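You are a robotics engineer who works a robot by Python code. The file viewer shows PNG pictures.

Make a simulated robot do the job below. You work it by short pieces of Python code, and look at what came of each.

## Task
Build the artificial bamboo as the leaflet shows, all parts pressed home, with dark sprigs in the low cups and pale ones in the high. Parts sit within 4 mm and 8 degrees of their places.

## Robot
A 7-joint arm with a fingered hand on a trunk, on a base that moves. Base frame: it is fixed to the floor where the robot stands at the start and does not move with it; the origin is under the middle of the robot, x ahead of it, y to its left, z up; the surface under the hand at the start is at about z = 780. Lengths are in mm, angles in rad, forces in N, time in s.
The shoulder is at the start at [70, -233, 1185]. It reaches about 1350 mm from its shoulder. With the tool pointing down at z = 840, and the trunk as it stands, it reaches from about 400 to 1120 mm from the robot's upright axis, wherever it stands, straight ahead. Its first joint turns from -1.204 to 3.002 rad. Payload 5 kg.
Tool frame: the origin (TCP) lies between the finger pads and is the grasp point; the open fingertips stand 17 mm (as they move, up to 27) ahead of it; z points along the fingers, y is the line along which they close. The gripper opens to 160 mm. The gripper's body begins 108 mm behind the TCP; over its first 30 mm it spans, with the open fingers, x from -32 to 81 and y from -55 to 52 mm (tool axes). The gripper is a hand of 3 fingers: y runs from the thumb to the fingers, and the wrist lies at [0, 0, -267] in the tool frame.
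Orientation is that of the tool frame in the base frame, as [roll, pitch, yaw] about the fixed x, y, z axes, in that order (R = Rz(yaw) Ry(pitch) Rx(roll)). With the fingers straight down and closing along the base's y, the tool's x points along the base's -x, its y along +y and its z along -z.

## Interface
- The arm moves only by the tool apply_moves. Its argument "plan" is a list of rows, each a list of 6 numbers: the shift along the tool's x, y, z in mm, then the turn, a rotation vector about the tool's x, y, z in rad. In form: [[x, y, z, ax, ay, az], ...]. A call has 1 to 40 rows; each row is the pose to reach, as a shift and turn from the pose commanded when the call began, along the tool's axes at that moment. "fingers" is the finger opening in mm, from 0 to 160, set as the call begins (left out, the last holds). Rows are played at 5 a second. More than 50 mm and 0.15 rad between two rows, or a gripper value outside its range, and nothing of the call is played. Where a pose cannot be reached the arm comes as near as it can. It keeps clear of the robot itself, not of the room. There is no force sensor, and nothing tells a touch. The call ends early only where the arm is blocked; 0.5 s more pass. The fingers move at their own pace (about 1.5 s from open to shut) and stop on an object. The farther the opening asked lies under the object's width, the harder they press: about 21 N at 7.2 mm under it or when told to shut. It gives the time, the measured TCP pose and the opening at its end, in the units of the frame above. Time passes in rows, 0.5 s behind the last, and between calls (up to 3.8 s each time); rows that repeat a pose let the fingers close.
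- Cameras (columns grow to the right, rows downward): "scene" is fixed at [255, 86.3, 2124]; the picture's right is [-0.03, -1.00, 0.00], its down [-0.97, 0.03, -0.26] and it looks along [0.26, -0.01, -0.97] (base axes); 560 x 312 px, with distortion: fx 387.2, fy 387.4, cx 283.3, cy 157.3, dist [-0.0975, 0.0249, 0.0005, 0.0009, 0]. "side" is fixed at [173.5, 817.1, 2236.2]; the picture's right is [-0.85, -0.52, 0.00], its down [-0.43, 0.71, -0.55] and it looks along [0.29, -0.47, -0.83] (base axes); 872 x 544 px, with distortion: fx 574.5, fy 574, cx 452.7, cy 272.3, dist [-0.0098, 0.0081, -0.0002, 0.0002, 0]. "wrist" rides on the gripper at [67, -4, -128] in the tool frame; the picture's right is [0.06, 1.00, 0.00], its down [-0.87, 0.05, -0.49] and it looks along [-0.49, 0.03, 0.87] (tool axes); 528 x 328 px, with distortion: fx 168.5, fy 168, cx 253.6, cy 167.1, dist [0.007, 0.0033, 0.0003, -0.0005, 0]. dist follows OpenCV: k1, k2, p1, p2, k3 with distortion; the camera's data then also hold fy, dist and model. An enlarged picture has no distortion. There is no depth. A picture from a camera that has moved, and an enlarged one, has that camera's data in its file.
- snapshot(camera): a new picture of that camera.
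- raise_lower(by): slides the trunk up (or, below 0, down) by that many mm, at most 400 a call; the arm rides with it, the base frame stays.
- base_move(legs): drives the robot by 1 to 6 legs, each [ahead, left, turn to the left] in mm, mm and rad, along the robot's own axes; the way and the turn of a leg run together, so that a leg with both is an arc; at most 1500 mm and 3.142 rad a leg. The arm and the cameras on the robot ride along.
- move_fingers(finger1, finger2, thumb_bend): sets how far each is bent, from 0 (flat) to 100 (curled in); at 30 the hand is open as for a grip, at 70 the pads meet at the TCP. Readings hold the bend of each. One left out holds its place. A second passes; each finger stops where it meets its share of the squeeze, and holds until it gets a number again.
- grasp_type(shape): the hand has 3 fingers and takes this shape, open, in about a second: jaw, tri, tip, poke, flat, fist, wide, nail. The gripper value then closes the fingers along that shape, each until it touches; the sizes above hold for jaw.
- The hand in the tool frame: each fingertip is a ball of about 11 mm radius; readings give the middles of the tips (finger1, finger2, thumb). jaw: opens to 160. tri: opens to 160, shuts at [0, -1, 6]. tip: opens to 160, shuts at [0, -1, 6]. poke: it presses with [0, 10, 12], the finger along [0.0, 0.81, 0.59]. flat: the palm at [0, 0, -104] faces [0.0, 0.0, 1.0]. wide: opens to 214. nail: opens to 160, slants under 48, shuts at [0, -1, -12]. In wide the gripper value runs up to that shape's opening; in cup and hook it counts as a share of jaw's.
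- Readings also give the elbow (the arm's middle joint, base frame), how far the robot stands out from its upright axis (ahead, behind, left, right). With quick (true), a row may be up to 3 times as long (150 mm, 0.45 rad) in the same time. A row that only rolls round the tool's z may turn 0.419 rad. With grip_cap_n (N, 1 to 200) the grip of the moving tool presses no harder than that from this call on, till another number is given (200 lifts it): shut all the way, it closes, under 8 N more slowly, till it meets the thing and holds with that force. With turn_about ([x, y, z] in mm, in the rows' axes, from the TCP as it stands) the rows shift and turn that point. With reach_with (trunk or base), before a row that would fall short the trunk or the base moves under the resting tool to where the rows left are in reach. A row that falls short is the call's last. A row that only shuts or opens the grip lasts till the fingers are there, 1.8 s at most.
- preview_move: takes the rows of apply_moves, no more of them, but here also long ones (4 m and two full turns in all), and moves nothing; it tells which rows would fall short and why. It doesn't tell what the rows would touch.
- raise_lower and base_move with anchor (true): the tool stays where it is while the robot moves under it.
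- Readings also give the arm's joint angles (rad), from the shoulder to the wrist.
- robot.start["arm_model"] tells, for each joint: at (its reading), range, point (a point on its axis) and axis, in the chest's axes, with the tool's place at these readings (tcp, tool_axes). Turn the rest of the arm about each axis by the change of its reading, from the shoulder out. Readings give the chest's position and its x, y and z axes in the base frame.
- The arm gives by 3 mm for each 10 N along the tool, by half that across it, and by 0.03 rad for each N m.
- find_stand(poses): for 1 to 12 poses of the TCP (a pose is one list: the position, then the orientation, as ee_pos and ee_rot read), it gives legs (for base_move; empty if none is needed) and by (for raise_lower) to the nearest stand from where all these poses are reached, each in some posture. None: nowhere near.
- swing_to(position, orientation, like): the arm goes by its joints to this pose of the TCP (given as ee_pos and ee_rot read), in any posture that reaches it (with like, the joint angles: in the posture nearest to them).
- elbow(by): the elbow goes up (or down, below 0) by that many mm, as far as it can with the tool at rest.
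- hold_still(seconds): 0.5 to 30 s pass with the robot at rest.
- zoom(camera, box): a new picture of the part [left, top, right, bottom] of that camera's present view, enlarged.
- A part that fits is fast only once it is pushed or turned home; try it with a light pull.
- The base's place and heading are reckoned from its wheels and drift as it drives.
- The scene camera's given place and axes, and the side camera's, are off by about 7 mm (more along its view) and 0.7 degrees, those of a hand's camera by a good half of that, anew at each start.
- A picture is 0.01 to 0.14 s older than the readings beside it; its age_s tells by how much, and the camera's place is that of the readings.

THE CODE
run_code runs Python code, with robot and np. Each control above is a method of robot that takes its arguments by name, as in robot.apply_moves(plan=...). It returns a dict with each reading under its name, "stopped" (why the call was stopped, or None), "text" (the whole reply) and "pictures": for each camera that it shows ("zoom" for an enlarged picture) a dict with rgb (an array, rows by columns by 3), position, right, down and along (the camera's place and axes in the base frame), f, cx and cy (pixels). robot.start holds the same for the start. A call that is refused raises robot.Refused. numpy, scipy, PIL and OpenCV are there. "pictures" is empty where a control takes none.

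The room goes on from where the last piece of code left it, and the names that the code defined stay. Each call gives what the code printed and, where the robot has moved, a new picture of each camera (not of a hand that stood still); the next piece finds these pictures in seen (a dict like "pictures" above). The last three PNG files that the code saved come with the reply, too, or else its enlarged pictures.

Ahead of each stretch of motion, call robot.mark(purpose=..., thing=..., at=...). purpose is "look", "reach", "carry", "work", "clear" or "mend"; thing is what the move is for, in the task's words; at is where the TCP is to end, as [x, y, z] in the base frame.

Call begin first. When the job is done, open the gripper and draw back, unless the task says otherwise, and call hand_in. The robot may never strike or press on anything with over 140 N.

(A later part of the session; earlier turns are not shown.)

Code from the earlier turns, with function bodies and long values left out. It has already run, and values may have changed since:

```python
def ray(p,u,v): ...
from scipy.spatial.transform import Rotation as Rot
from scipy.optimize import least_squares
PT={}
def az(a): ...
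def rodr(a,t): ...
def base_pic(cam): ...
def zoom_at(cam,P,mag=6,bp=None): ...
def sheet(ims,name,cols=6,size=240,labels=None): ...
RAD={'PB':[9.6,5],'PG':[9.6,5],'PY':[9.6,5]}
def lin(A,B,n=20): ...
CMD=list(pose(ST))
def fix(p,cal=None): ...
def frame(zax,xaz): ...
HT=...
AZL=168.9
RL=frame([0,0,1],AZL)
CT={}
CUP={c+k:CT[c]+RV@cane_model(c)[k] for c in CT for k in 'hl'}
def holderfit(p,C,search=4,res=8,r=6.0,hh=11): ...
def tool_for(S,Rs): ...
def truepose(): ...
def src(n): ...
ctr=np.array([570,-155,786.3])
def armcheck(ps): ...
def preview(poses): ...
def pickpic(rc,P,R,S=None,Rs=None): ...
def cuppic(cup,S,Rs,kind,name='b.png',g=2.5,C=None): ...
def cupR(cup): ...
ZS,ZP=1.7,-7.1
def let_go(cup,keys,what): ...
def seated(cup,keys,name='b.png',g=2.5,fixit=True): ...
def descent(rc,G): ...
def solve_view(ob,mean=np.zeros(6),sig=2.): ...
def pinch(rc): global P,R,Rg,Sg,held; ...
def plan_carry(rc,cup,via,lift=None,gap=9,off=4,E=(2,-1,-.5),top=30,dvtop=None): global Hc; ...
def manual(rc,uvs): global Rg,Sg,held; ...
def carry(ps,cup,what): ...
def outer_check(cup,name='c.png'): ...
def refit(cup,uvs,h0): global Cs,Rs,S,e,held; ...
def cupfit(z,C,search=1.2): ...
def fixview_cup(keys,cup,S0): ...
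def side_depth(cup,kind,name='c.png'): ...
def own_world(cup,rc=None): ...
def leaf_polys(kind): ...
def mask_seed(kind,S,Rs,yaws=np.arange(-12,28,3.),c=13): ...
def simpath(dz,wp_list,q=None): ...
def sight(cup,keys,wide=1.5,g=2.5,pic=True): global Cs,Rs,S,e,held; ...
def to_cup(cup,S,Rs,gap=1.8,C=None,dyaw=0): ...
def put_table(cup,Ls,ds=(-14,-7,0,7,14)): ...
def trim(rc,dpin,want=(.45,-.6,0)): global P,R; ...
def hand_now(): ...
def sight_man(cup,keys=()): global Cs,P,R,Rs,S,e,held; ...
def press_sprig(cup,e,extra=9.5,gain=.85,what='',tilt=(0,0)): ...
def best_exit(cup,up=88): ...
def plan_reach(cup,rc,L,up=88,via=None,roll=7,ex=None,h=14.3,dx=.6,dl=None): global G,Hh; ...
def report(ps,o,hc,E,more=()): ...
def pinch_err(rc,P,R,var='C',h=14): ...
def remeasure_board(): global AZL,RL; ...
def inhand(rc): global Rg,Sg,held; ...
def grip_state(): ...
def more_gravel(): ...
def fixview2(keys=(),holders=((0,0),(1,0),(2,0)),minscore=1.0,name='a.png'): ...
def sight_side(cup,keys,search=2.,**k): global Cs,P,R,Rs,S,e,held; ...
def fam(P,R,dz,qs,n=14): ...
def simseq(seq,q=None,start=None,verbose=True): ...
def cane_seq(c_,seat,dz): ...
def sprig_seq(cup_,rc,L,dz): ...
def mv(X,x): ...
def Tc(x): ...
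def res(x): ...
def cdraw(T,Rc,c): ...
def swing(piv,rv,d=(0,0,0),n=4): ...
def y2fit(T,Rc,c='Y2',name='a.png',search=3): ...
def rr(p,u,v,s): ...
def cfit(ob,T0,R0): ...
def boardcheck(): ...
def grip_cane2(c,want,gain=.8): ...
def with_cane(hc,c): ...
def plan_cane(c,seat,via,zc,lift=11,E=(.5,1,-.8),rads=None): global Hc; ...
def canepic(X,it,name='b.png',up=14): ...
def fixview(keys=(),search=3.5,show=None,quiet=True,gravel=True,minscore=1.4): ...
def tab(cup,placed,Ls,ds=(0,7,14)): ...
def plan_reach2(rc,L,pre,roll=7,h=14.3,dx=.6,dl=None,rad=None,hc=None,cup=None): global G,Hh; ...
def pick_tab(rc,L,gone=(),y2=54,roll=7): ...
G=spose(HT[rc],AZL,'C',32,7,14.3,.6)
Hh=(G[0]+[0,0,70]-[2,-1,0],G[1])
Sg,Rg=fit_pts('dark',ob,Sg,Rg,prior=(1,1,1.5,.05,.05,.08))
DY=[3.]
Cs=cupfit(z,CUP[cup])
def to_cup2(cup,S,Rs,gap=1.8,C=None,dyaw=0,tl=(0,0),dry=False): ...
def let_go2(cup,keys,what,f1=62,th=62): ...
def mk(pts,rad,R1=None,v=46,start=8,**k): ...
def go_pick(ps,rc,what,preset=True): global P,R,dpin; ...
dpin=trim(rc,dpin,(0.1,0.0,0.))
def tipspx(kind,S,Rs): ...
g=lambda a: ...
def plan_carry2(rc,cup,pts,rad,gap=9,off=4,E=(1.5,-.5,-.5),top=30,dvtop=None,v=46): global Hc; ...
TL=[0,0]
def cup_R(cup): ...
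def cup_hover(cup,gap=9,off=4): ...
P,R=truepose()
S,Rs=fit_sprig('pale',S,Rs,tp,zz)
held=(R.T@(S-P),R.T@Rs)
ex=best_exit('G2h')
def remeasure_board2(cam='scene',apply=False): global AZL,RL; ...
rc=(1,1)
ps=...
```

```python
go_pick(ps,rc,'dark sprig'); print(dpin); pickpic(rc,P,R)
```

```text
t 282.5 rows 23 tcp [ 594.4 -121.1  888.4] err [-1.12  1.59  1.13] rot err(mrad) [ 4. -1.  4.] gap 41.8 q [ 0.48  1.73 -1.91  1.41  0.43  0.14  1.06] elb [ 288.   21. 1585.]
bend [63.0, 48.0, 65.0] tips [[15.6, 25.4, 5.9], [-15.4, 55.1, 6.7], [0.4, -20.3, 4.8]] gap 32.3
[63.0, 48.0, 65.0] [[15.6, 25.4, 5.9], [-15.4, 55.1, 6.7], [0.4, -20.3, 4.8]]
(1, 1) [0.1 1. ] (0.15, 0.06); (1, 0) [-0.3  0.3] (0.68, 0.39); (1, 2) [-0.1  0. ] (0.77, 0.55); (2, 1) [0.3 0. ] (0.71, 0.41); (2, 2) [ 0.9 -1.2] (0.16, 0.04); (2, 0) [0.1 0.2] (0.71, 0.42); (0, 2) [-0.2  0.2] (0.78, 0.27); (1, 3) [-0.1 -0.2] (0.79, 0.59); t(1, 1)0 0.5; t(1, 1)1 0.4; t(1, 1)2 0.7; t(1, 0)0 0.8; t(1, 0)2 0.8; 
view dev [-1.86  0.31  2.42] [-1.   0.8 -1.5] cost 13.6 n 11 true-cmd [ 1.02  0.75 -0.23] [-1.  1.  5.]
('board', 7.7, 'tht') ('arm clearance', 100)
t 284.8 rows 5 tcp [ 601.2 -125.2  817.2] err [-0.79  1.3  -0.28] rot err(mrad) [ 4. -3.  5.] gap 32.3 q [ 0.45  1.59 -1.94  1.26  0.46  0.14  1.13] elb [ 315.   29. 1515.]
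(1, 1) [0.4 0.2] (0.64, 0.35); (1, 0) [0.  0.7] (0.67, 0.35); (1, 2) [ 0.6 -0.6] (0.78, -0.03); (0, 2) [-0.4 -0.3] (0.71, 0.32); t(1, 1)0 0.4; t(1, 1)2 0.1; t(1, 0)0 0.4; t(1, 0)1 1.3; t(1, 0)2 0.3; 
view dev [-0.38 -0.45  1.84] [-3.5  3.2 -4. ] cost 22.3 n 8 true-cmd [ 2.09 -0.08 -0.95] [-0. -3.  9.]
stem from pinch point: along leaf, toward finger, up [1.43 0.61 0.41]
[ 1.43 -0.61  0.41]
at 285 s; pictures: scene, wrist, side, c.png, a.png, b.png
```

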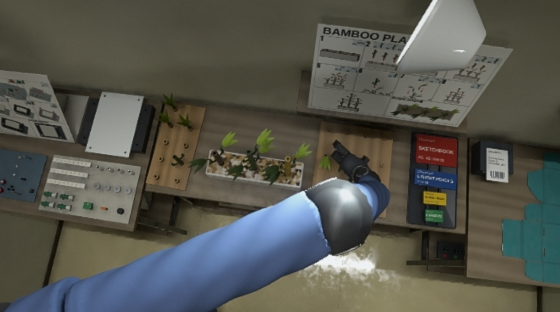

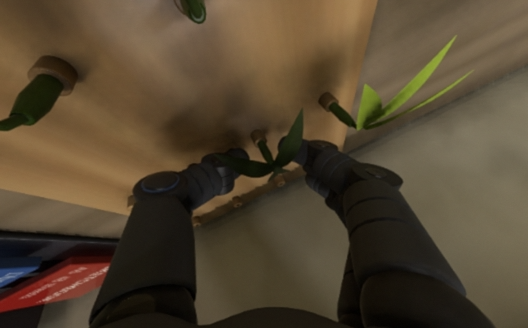

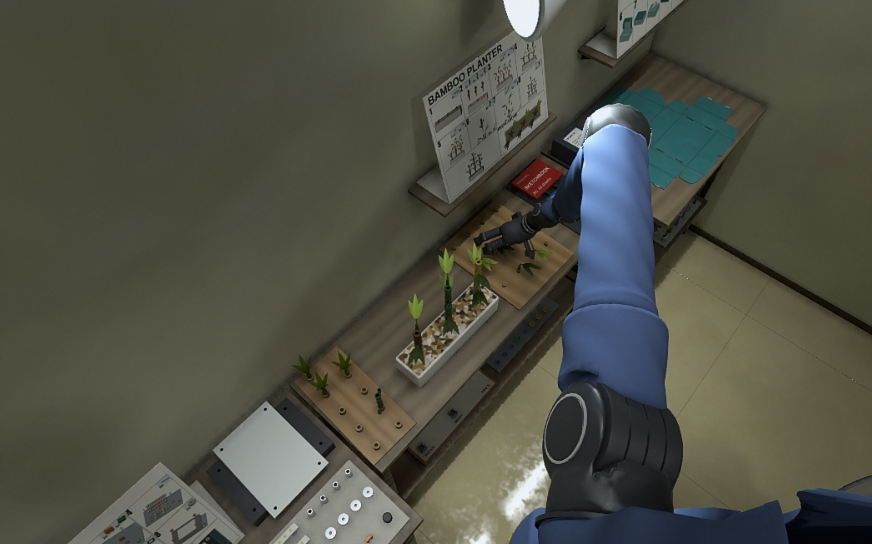

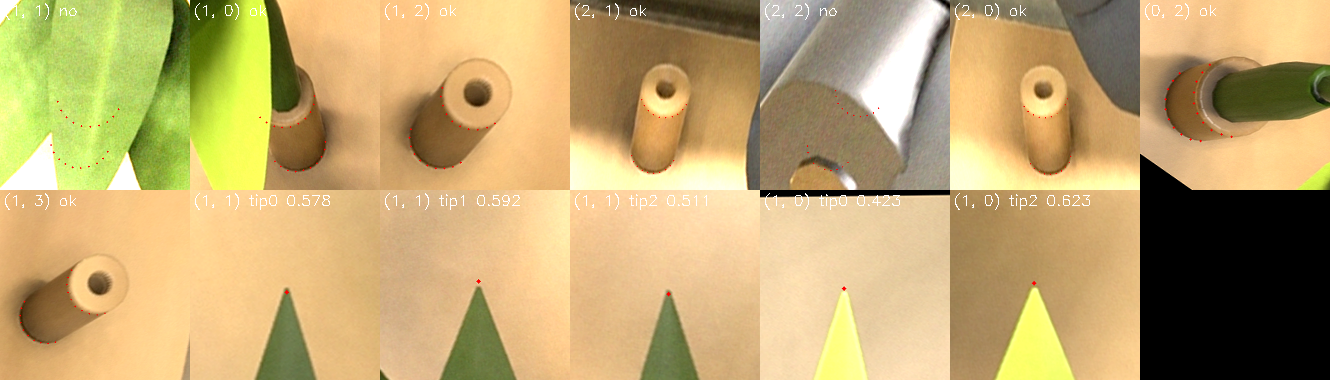

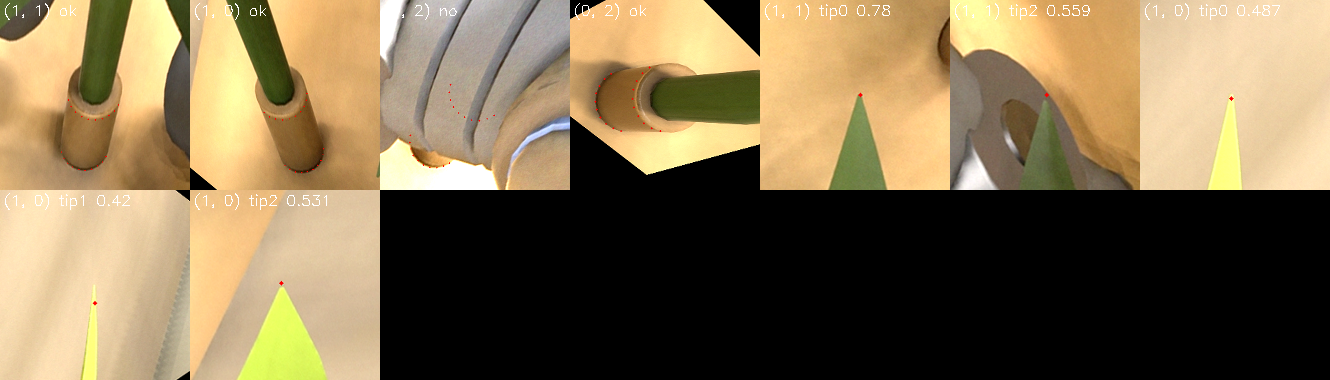

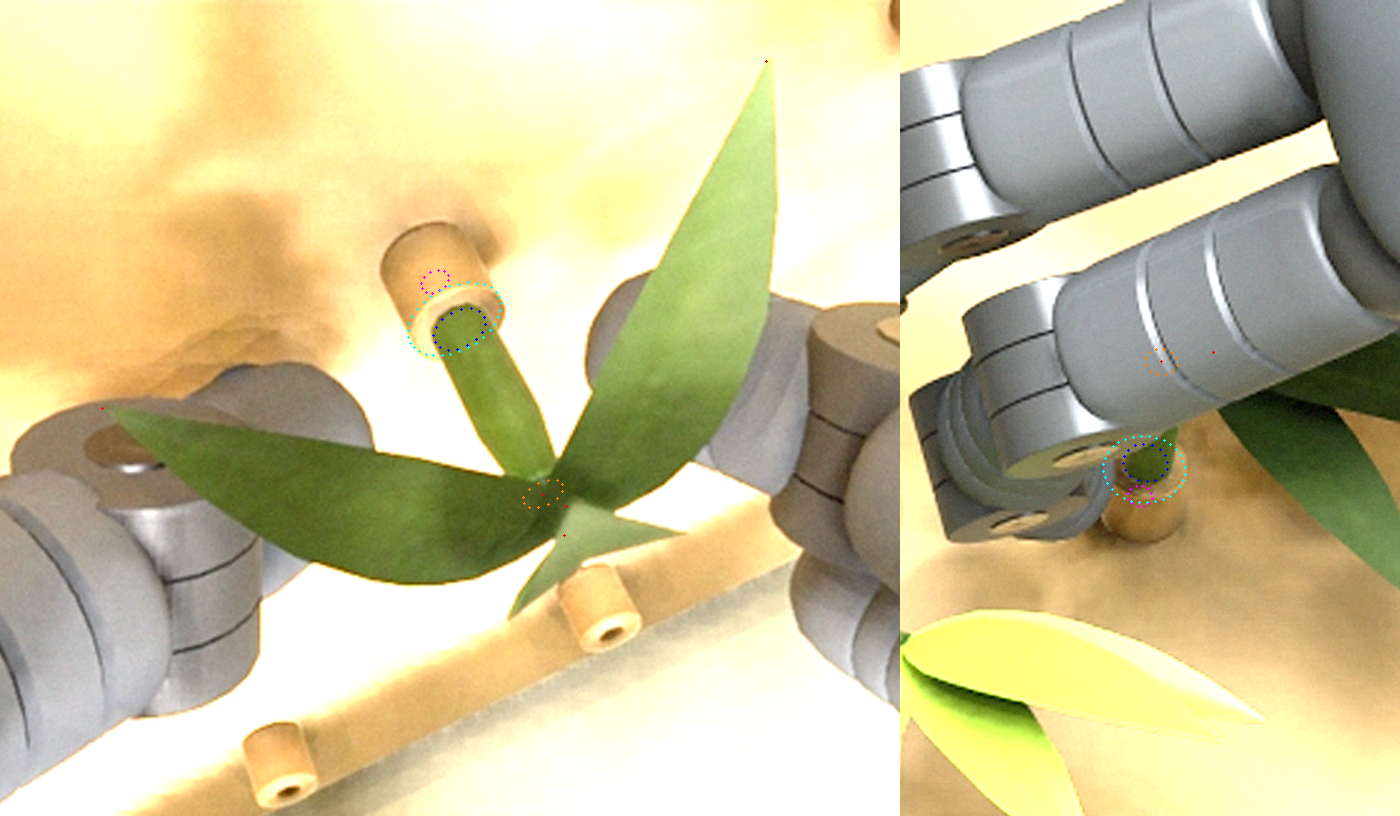

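```python
dpin=trim(rc,dpin,want=(.15,.05,-.2)); print(dpin)
```

```text
t 285.4 rows 1 tcp [ 601.8 -124.1  817.5] err [ 0.82  1.59 -0.53] rot err(mrad) [ 1. -1.  4.] gap 32.3 q [ 0.45  1.59 -1.94  1.27  0.46  0.14  1.13] elb [ 317.   30. 1517.]
view dev [-1.38 -0.55  2.08] [-4.2  3.  -4.5] cost 22.7 n 8 true-cmd [ 1.76 -0.07 -1.36] [-2. -4.  9.]
stem from pinch point: along leaf, toward finger, up [-0.04  0.08  0.29]
[-0.04 -0.08  0.29]
at 285 s; pictures: scene, wrist, side, a.png
```

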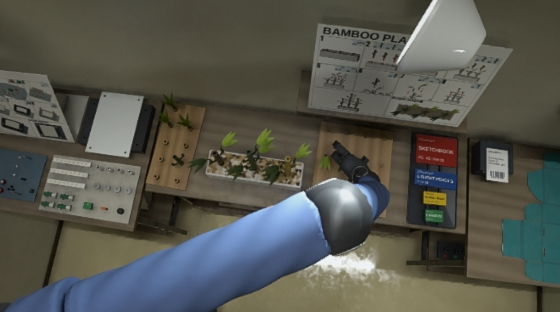

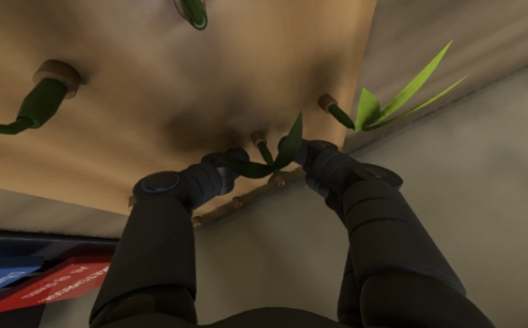

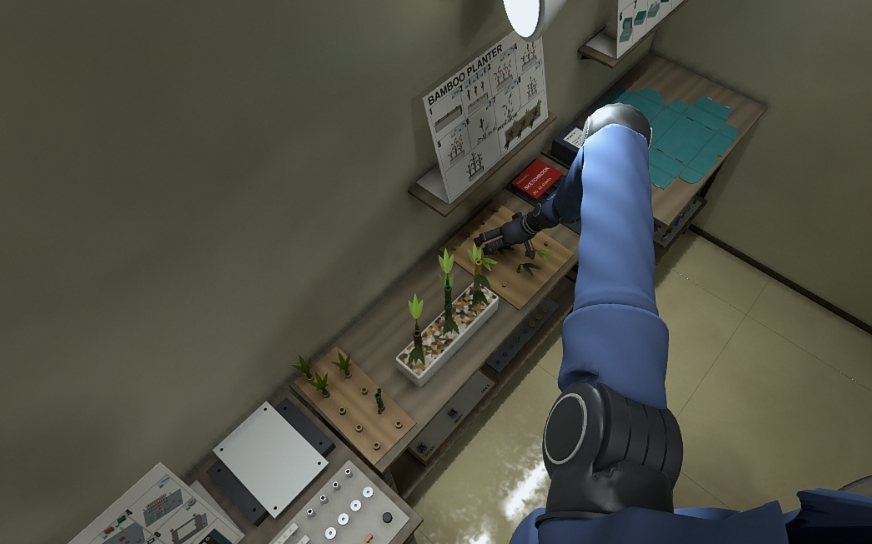

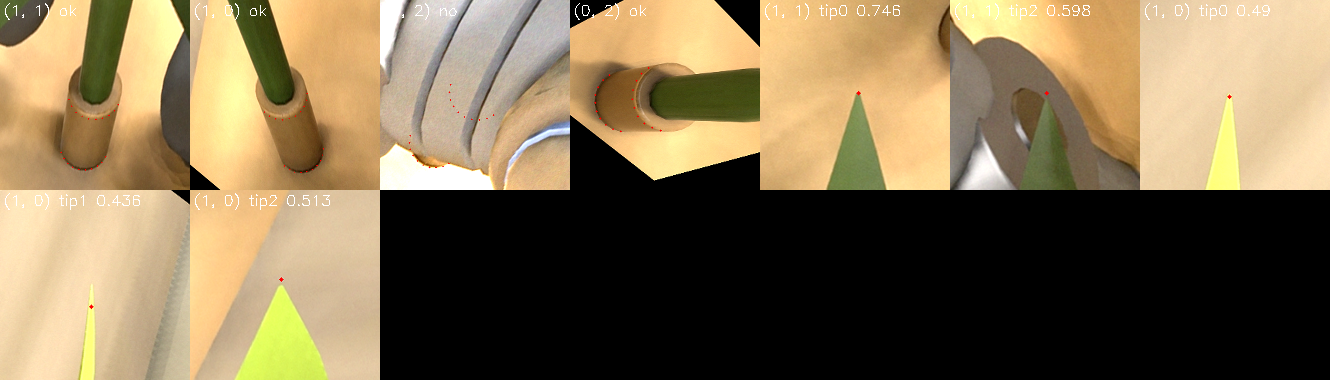

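```python
pinch(rc); grip_state(); pickpic(rc,P,R,Sg,Rg); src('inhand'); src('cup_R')
```

```text
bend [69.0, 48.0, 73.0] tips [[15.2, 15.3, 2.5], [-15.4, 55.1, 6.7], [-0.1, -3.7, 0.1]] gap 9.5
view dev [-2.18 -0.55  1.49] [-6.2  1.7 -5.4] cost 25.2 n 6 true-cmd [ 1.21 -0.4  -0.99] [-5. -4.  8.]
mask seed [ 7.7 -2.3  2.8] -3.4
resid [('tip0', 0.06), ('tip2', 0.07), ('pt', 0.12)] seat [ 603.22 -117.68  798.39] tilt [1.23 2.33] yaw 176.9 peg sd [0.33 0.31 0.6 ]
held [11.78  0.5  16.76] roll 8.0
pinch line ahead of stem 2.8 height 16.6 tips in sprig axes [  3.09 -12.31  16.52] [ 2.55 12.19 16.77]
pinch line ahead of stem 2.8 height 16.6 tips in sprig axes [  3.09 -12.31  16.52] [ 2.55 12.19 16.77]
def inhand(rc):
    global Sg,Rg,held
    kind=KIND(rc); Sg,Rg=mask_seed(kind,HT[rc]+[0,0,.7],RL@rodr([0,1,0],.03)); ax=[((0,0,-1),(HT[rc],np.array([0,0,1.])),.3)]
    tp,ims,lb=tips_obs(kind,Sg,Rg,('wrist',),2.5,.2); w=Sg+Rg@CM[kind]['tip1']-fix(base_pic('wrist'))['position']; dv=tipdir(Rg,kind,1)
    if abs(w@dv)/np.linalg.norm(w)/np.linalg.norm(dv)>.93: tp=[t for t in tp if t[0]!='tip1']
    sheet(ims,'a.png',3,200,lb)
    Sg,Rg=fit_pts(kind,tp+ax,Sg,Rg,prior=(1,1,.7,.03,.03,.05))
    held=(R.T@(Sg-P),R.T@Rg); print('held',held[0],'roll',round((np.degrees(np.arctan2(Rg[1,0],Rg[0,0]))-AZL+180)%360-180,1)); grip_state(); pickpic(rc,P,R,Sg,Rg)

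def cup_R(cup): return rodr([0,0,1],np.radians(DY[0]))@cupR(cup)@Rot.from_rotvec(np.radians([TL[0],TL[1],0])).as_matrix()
at 287 s; pictures: scene, wrist, side, a.png, b.png
```

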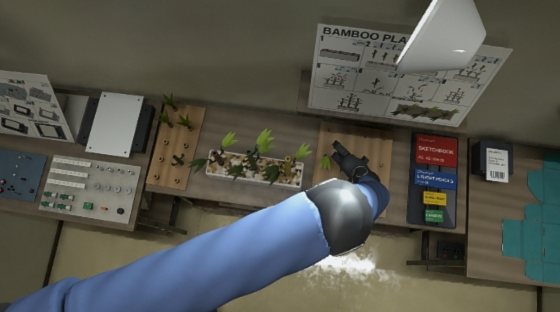

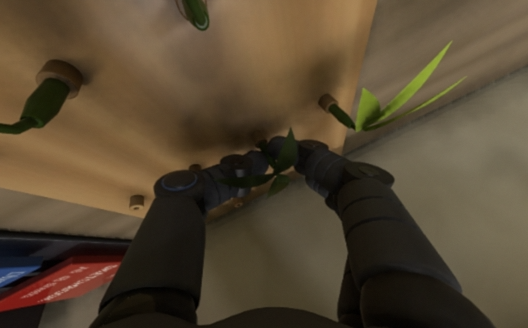

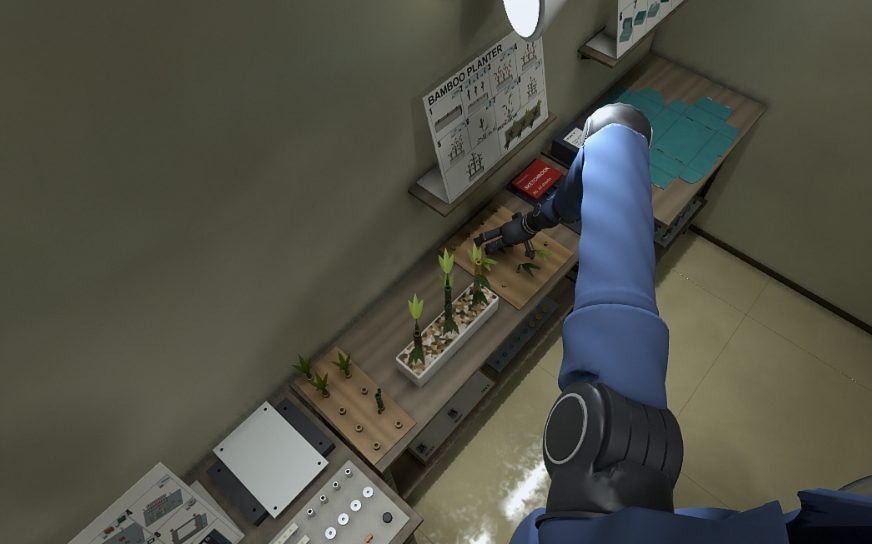

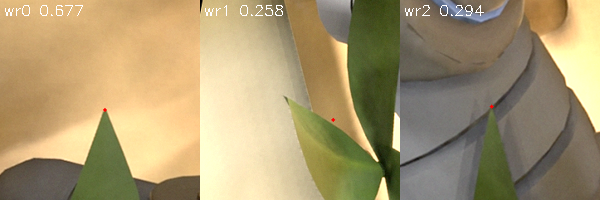

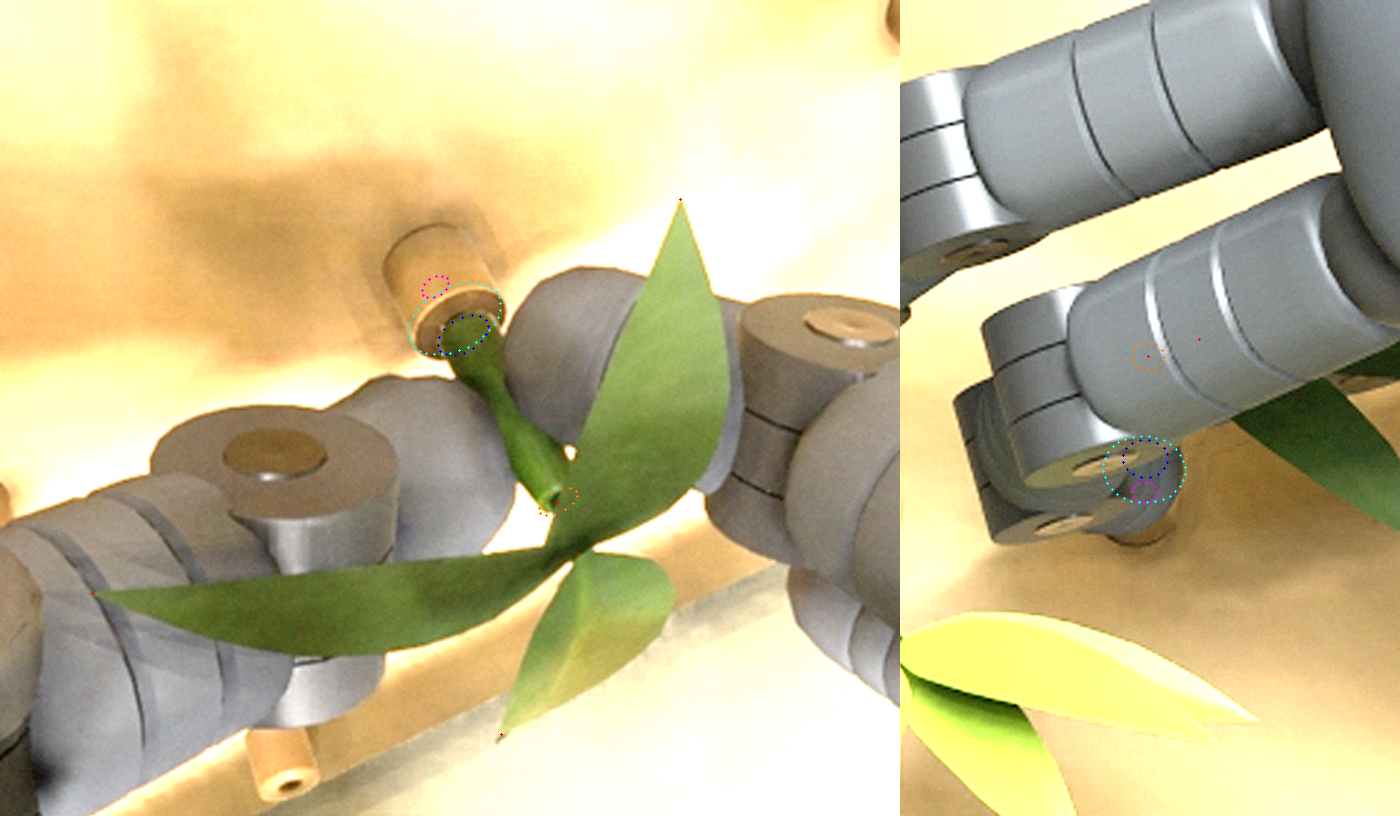

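```python
cup='G2l'; DY[0]=0; TL[:]=[0,0]; C0=CMD[0].copy()
pts=[(C0+[0,0,60]+4*az(AZL),0),(C0+[0,0,125]+45*az(AZL-20),0),((520,-20,1070),.3),((520,140,1125),.8)]
ps=plan_carry2(rc,cup,pts,[20,50,70,60],top=35)
print([p.round() for p,r in ps])
```

```text
18 rows [('board', (4.5, 'sprig', 0)), ('G2', (12.2, 'f2t', 17)), ('G2h', (17.2, 'f2t', 17)), ((1, 0), (19.4, 'f1', 0)), ((0, 1), (35.9, 'cam', 0)), ('Y2l', (36.0, 'sprig', 12))]
('arm clearance', 93, 4, 'q end', array([ 0.31,  1.78, -1.09,  2.34, -0.91, -0.92,  2.51]), 'marg', 0.12)
every row is in reach
at the seat [('G2', 9.8, 'tht'), ('G2h', 13.5, 'f2t'), ('Y2l', 34.9, 'th')] lean 33.0 arm (130, 7)
[array([ 601., -126.,  827.]), array([ 600., -125.,  847.]), array([ 595., -124.,  877.]), array([ 579., -113.,  913.]), array([561., -96., 950.]), array([548., -75., 985.]), array([ 537.,  -52., 1020.]), array([ 527.,  -24., 1052.]), array([ 522.,   10., 1077.]), array([ 520.,   51., 1094.]), array([ 520.,   92., 1108.]), array([ 523.,  134., 1114.]), array([ 528.,  169., 1105.]), array([ 535.,  196., 1089.]), array([ 541.,  215., 1073.]), array([ 543.,  219., 1056.]), array([ 544.,  218., 1043.]), array([ 544.,  218., 1037.])]
at 287 s; pictures: scene, wrist, side
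```

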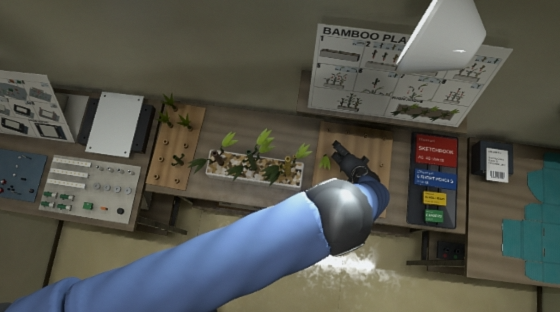

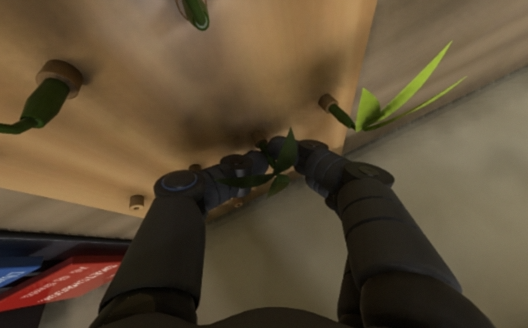

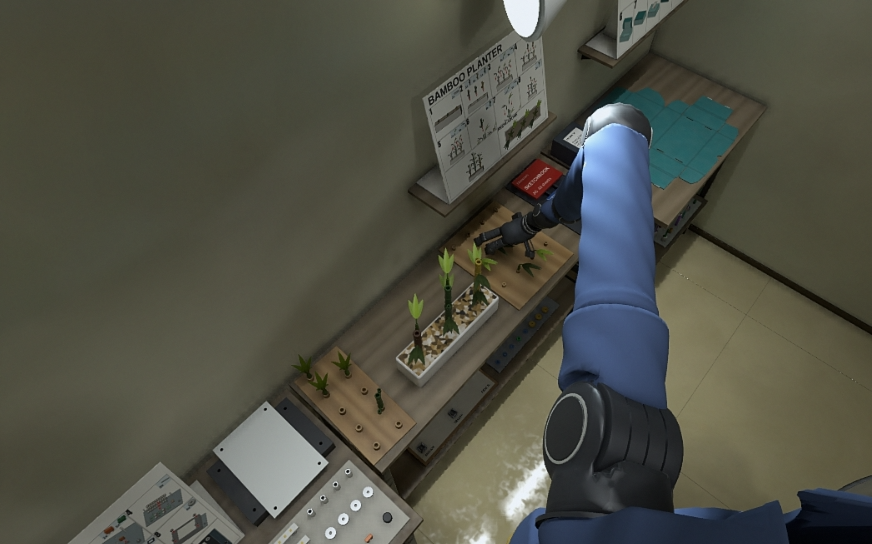

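```python
print([j['range'] for j in robot.start['arm_model']['joints']] if 'joints' in robot.start['arm_model'] else robot.start['arm_model'])
for dy,tl in ((0,(0,0)),(-8,(0,0)),(0,(0,6)),(0,(0,-6)),(0,(6,0)),(0,(-6,0))):
    Rd=rodr([0,0,1],np.radians(dy))@cupR(cup)@Rot.from_rotvec(np.radians([tl[0],tl[1],0])).as_matrix()
    T_=tool_for(CUP[cup]-[0,0,ZS+9],Rd); L=ps+lin(ps[-1],T_,4)
    print(dy,tl,armcheck(L)[3:],preview(L).split('\n')[0][:80])
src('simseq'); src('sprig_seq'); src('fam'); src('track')
```

```text
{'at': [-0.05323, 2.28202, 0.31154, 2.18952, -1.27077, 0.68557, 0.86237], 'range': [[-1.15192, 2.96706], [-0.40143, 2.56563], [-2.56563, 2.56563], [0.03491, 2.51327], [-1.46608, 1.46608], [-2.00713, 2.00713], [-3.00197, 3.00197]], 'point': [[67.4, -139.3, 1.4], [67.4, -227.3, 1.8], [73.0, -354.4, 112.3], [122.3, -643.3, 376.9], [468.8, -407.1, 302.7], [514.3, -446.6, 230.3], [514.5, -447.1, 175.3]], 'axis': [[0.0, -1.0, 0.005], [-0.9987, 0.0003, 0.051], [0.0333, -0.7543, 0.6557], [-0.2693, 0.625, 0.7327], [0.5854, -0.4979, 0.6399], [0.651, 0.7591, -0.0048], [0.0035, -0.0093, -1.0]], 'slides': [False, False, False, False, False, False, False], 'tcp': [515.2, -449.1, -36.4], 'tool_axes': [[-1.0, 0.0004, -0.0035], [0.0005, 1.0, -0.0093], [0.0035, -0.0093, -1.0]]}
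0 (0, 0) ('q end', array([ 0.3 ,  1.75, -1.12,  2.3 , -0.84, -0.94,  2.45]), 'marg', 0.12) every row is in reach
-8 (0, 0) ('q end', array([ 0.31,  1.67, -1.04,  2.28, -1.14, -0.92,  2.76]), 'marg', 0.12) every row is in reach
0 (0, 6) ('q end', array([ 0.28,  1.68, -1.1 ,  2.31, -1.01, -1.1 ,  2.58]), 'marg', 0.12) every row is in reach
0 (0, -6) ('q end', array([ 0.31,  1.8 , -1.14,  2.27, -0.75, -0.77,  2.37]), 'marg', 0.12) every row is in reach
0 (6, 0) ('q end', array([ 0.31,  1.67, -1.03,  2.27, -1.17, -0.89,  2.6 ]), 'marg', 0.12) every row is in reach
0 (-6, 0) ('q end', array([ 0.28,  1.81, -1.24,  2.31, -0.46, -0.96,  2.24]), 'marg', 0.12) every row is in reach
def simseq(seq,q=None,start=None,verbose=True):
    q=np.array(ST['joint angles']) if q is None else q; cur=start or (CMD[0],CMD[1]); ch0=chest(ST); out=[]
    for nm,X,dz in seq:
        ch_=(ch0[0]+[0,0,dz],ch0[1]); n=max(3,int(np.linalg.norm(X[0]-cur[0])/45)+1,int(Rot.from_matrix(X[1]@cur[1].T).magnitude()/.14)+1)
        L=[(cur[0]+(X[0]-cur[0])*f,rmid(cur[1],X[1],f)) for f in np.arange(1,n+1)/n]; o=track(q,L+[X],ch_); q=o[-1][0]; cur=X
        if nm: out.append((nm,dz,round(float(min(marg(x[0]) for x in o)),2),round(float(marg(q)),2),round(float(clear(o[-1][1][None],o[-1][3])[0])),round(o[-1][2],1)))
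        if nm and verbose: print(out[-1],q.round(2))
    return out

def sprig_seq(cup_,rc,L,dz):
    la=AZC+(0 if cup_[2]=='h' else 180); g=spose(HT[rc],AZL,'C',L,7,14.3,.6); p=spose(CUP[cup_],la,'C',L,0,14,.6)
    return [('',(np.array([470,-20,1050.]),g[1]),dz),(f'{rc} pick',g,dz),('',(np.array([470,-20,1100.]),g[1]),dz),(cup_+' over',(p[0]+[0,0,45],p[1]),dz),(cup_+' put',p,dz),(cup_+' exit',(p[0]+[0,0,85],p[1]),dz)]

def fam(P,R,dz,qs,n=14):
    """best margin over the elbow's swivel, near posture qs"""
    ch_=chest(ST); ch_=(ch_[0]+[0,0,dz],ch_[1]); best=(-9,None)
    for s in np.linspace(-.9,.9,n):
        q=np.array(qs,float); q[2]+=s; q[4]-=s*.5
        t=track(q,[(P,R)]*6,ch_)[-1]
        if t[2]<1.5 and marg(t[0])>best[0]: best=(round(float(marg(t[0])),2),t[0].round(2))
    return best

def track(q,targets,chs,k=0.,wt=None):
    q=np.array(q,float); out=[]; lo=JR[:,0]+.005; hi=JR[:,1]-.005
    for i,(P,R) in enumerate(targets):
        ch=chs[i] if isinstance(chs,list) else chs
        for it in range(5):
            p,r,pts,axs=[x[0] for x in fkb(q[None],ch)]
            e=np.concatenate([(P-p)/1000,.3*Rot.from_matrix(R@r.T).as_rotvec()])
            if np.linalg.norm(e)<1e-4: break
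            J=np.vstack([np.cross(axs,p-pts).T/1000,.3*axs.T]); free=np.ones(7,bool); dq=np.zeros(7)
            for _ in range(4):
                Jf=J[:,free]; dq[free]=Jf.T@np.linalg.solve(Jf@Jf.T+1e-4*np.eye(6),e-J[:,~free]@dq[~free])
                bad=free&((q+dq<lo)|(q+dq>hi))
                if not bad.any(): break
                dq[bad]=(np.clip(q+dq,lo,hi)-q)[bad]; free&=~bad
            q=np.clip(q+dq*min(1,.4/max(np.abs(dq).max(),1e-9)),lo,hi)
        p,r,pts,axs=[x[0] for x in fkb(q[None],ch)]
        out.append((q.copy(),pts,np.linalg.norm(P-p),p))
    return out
at 287 s; pictures: scene, wrist, side
```

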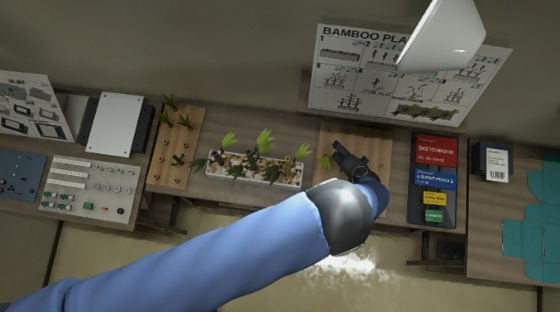

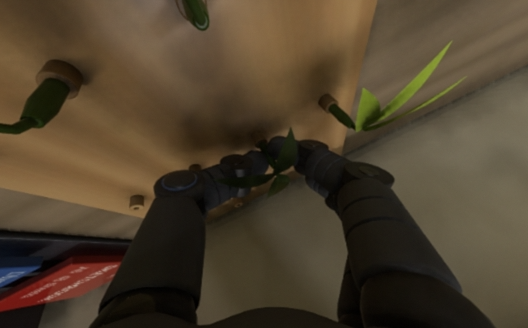

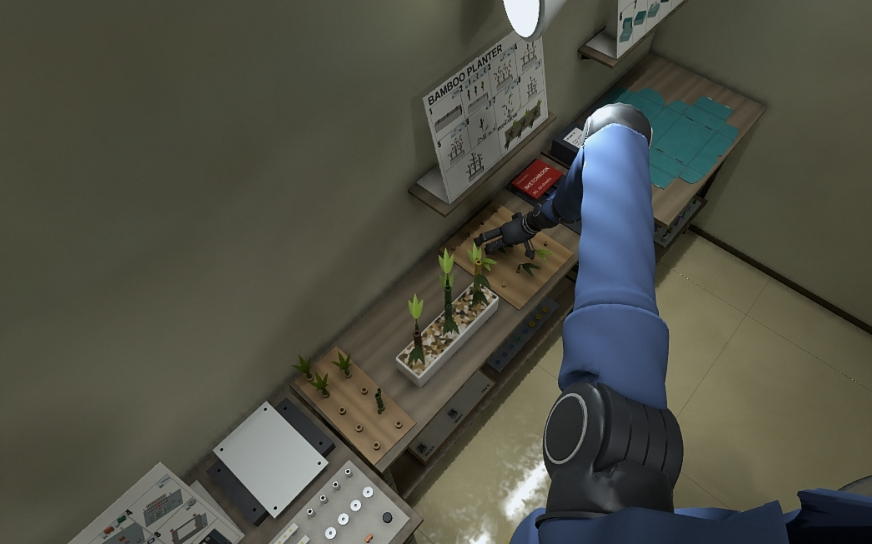

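```python
carry(ps,cup,'dark sprig to the low cup of the middle green cane')
sight(cup,['Y2t','B1t','Y2h'],wide=6); grip_state()
```

```text
t 291.9 rows 18 tcp [ 545.   217.4 1038.8] err [ 0.56 -0.12  1.48] rot err(mrad) [ 1. -4.  5.] gap 8.9 q [ 0.33  1.78 -1.11  2.35 -0.91 -0.93  2.51] elb [ 307.   32. 1635.]
[69.0, 48.0, 73.0] [[15.2, 15.3, 2.5], [-15.4, 55.1, 6.7], [-0.3, -3.5, 1.6]]
view dev [ 1.88 -0.13  2.2 ] [1.4 3.  1.7] cost 17.2 gravel 10 all 11 true [ 546.43  217.97 1037.43] true-cmd [1.99 0.46 0.11] [ 3. -5.  6.]
cup seen [ 0.15 -0.45  0.  ] (0.66, 0.55, 3) -> [-0.29  0.37  0.81] rw.m 0.32
resid [('tip0', 0.07), ('tip2', 0.1)] seat [ 555.51  221.57 1018.75] tilt [-0.36  1.63] yaw 127.6 peg sd [1.02 0.96 0.79]
tips [0.05, 0.04] edges [ 0.07  0.22  0.07  0.19  0.07  0.22 -0.17 -0.11  0.01 -0.05  0.07 -0.2   0.32  0.12  0.32 -0.07 -0.17 -0.15 -0.09 -0.07] tilt [-0.85  1.67] yaw 128.0 peg sd [0.16 0.28 0.25]
held [11.26  1.83 17.76] changed [-0.52  1.34  1.  ] 4.1 deg; tip-cup [0.27 3.01 8.75]
   side tip0 [ 0.79 -1.6   0.97]
pinch line ahead of stem 3.4 height 16.3 tips in sprig axes [  3.36 -11.54  16.89] [ 3.35 12.81 15.74]
at 292 s; pictures: scene, wrist, side, a.png, b.png
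```

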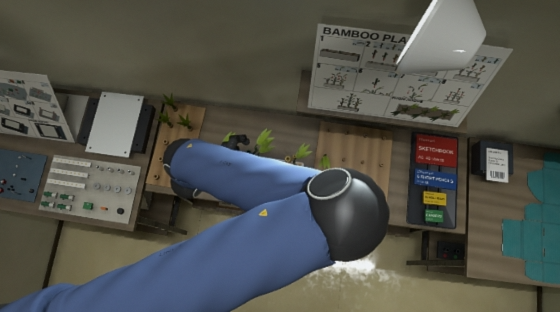

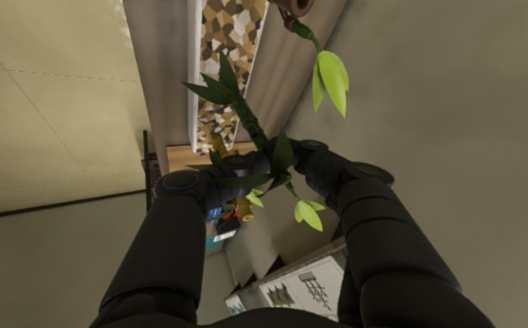

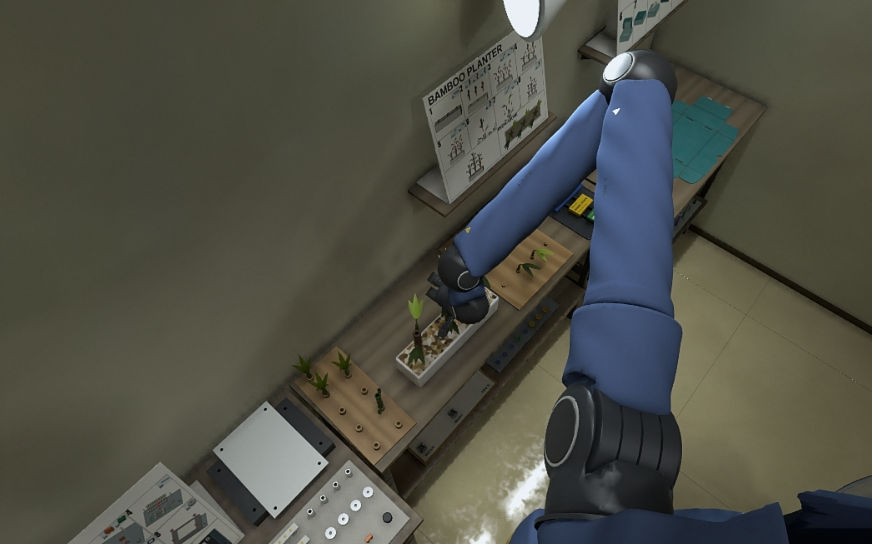

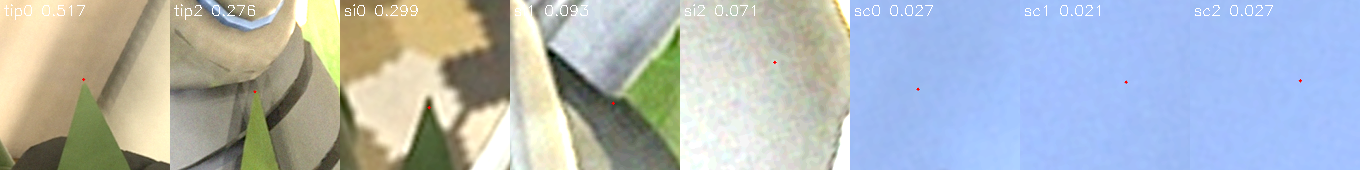

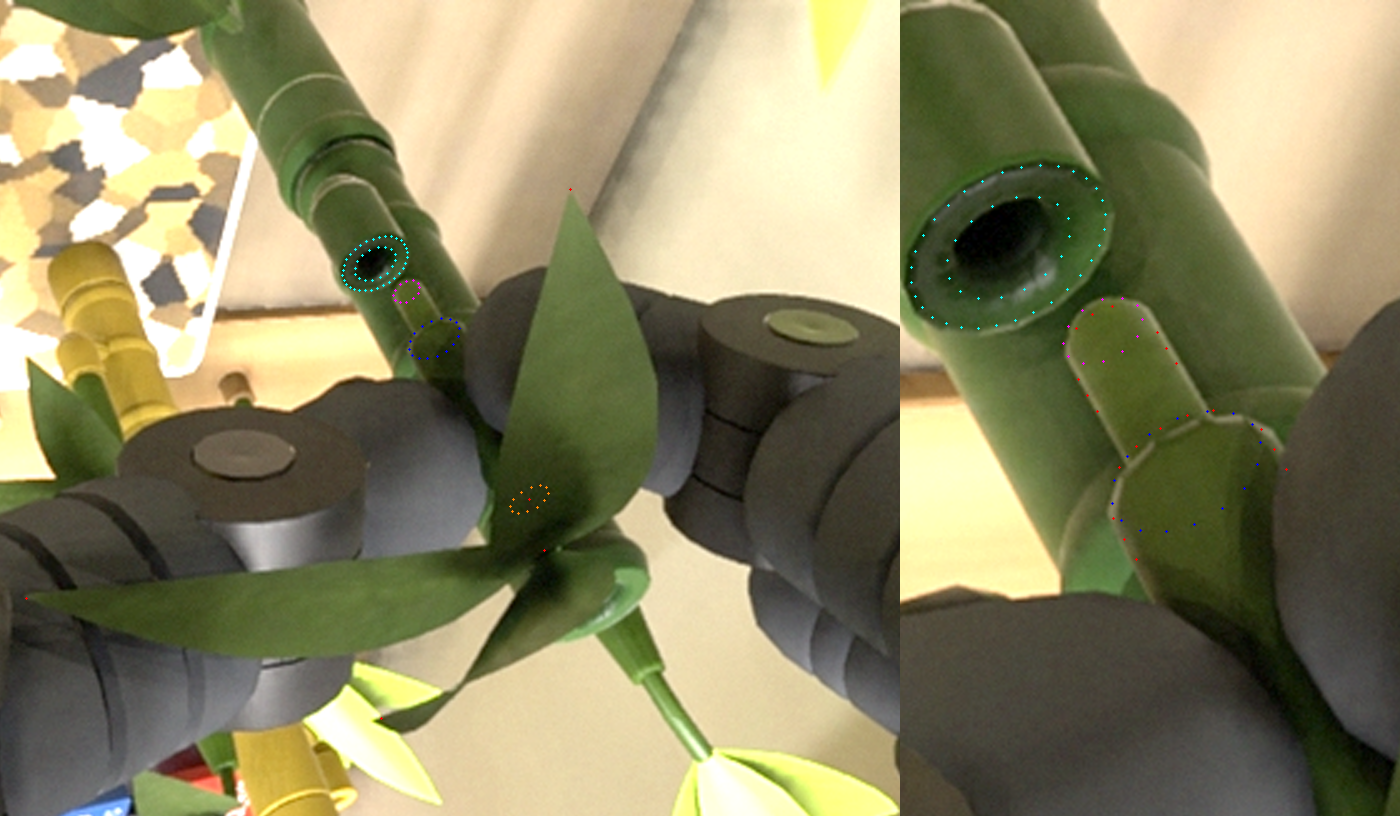

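```python
to_cup2(cup,S,Rs,2.0,Cs,dyaw=1.,tl=(0,0))
sight(cup,['Y2t','B1t','Y2h'])
```

```text
[('G2', 10.4, 'f2t'), ('G2', 8.9, 'f2t')] ('arm clearance', 124, 1, 'q end', array([ 0.33,  1.77, -1.1 ,  2.31, -0.92, -0.87,  2.54]), 'marg', 0.19)
t 292.7 rows 2 tcp [ 543.9  215.1 1031.2] err [-0.44  0.85  0.6 ] rot err(mrad) [ 0. -1. -1.] gap 8.9 q [ 0.33  1.77 -1.1   2.33 -0.95 -0.88  2.57] elb [ 306.   34. 1628.]
[[15.2, 15.3, 2.5], [-15.4, 55.1, 6.7], [-0.3, -3.5, 1.6]]
view dev [ 1.86 -0.75  1.63] [2.4 0.9 2.4] cost 12.4 gravel 9 all 10 true [ 545.18  214.75 1030.79] true-cmd [0.84 0.5  0.19] [ 4. -2.  2.]
cup seen [ 0.15 -0.95  0.  ] (0.73, 0.45, 3) -> [-0.66  0.69  1.62] rw.m 0.31
tips [0.09, 0.11] edges [ 0.16  0.1  -0.17  0.1  -0.11  0.1   0.17  0.15  0.26 -0.18  0.2  -0.01  0.29  0.28  0.3  -0.24 -0.07 -0.13 -0.08 -0.12] tilt [ 0.09 -0.11] yaw 124.8 peg sd [0.14 0.27 0.25]
held [11.2   1.98 17.98] changed [-0.06  0.15  0.23] 0.1 deg; tip-cup [-0.63 -0.42  1.13]
   side tip0 [ 0.47 -0.56  0.4 ]
at 293 s; pictures: scene, wrist, side, a.png, b.png
```

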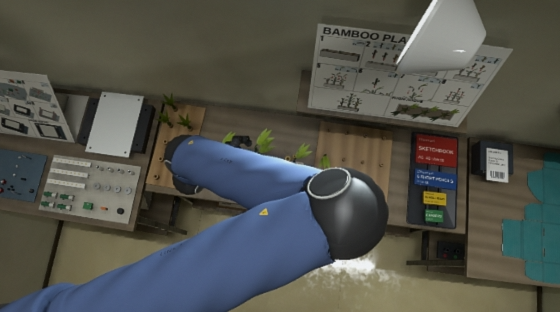

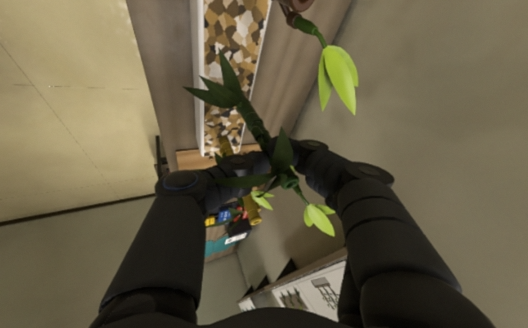

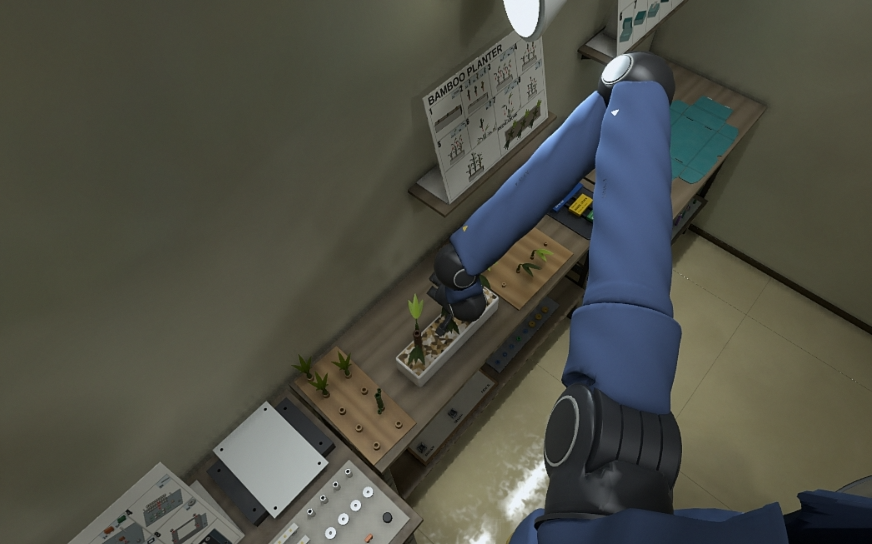

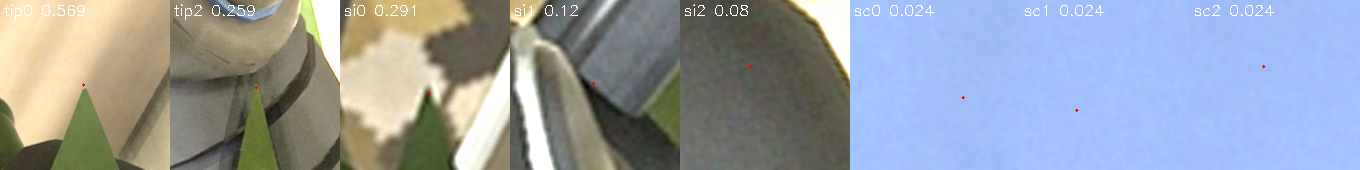

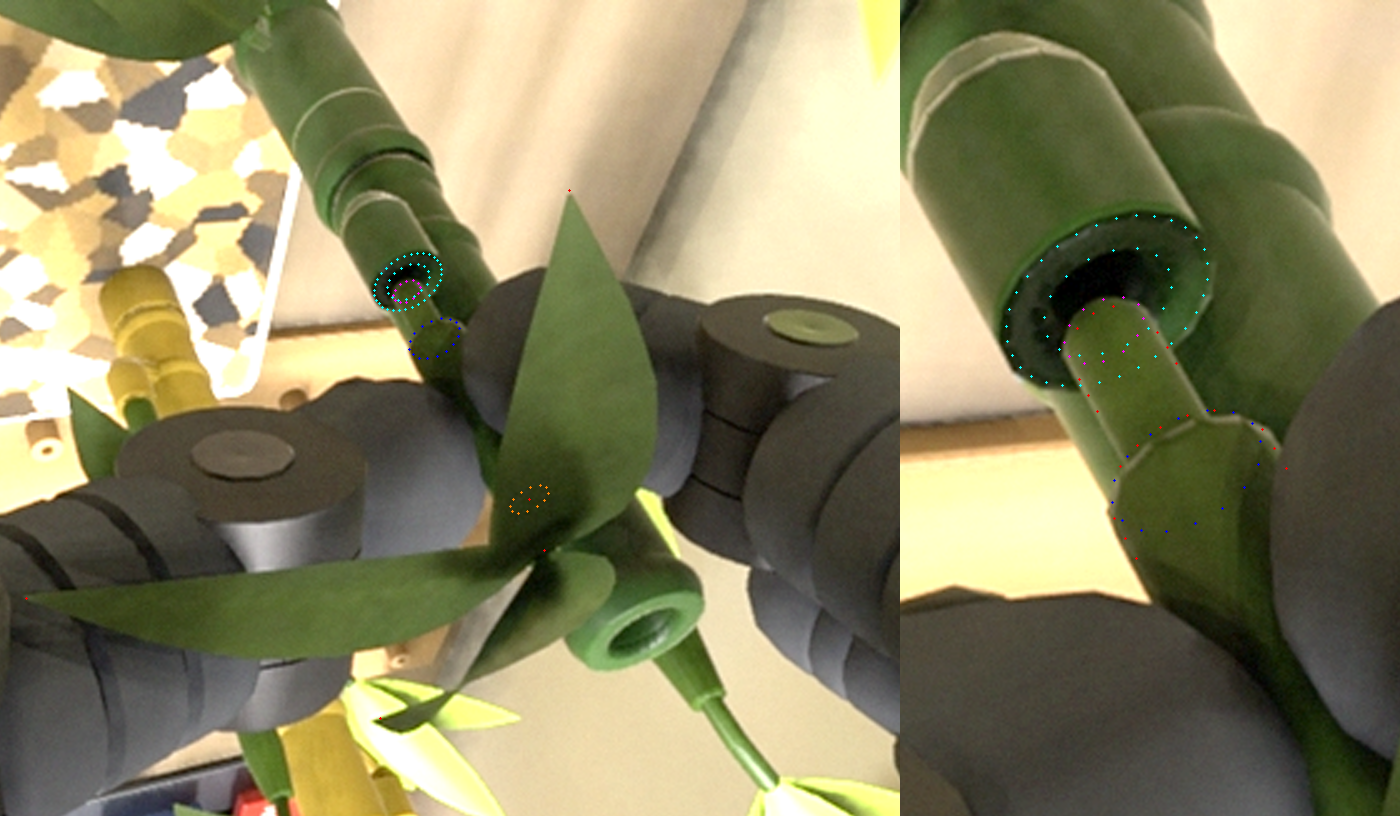

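```python
print({k:RAD[k] for k in ('G2t','G2l','B1t','Y2t')},PT['G2t'],CT['G2'],PT['G2l'],CUP['G2l'])
P0,R0=truepose(); S0=S.copy(); held0=held
P,R=fixview(['G2t','G2l','B1t','Y2t'],show='a.png',quiet=False)
S,Rs=P+R@held[0],R@held[1]; z=zoom_at('wrist',S+[0,0,-4],7); Q=cupfit(z,CUP[cup],2.2); print('cup seen',Q-CUP[cup],'e',S+Rs@[0,0,ZP]-Q)
for k,p,uv,X,s in fixview.ob:
    o_,d=ray(fix(p),*uv); print(k,(o_+d*((X-o_)@d)-X).round(2),end='; ')
```

```text
{'G2t': [8.0, 5.0], 'G2l': [4.6, 2.9], 'B1t': [9.2, 5.0], 'Y2t': [8.0, 5.0]} [ 569.82  197.77 1049.63] [ 569.82  197.77 1049.63] [ 556.34  218.08 1002.44] [ 556.34  218.08 1002.44]
G2t [ 0.05 -1.35  0.  ] (array([7.6, 4.5]), np.float64(1.37))
G2l [-0.05 -0.85  0.  ] (array([4.3, 3.3]), np.float64(0.91))
Y2t [ 0.05 -1.45  0.  ] (array([8.3, 5.1]), np.float64(1.75))
view dev [ 1.86 -0.76  1.63] [2.4 0.9 2.3] cost 12.4 gravel 9 all 10 true [ 545.18  214.76 1030.79] true-cmd [0.84 0.5  0.19] [ 4. -2.  2.]
cup seen [ 0.1  -0.95  0.  ] e [-1.38  1.22  2.75]
g-140_-22 [-0.08  0.05 -0.05]; g-85_-22 [-0.01 -0.    0.  ]; g-85_22 [ 0.03 -0.04  0.04]; g-57_-22 [ 0.19 -0.04  0.06]; g-57_22 [-0.02  0.04 -0.04]; g30_22 [0.07 0.02 0.02]; g57_-22 [-0.02  0.02 -0.01]; g57_22 [-0.    0.08 -0.03]; g85_22 [-0.1  -0.13 -0.02]; Y2t [-0.07 -0.11  0.32];
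at 293 s; pictures: a.png
```

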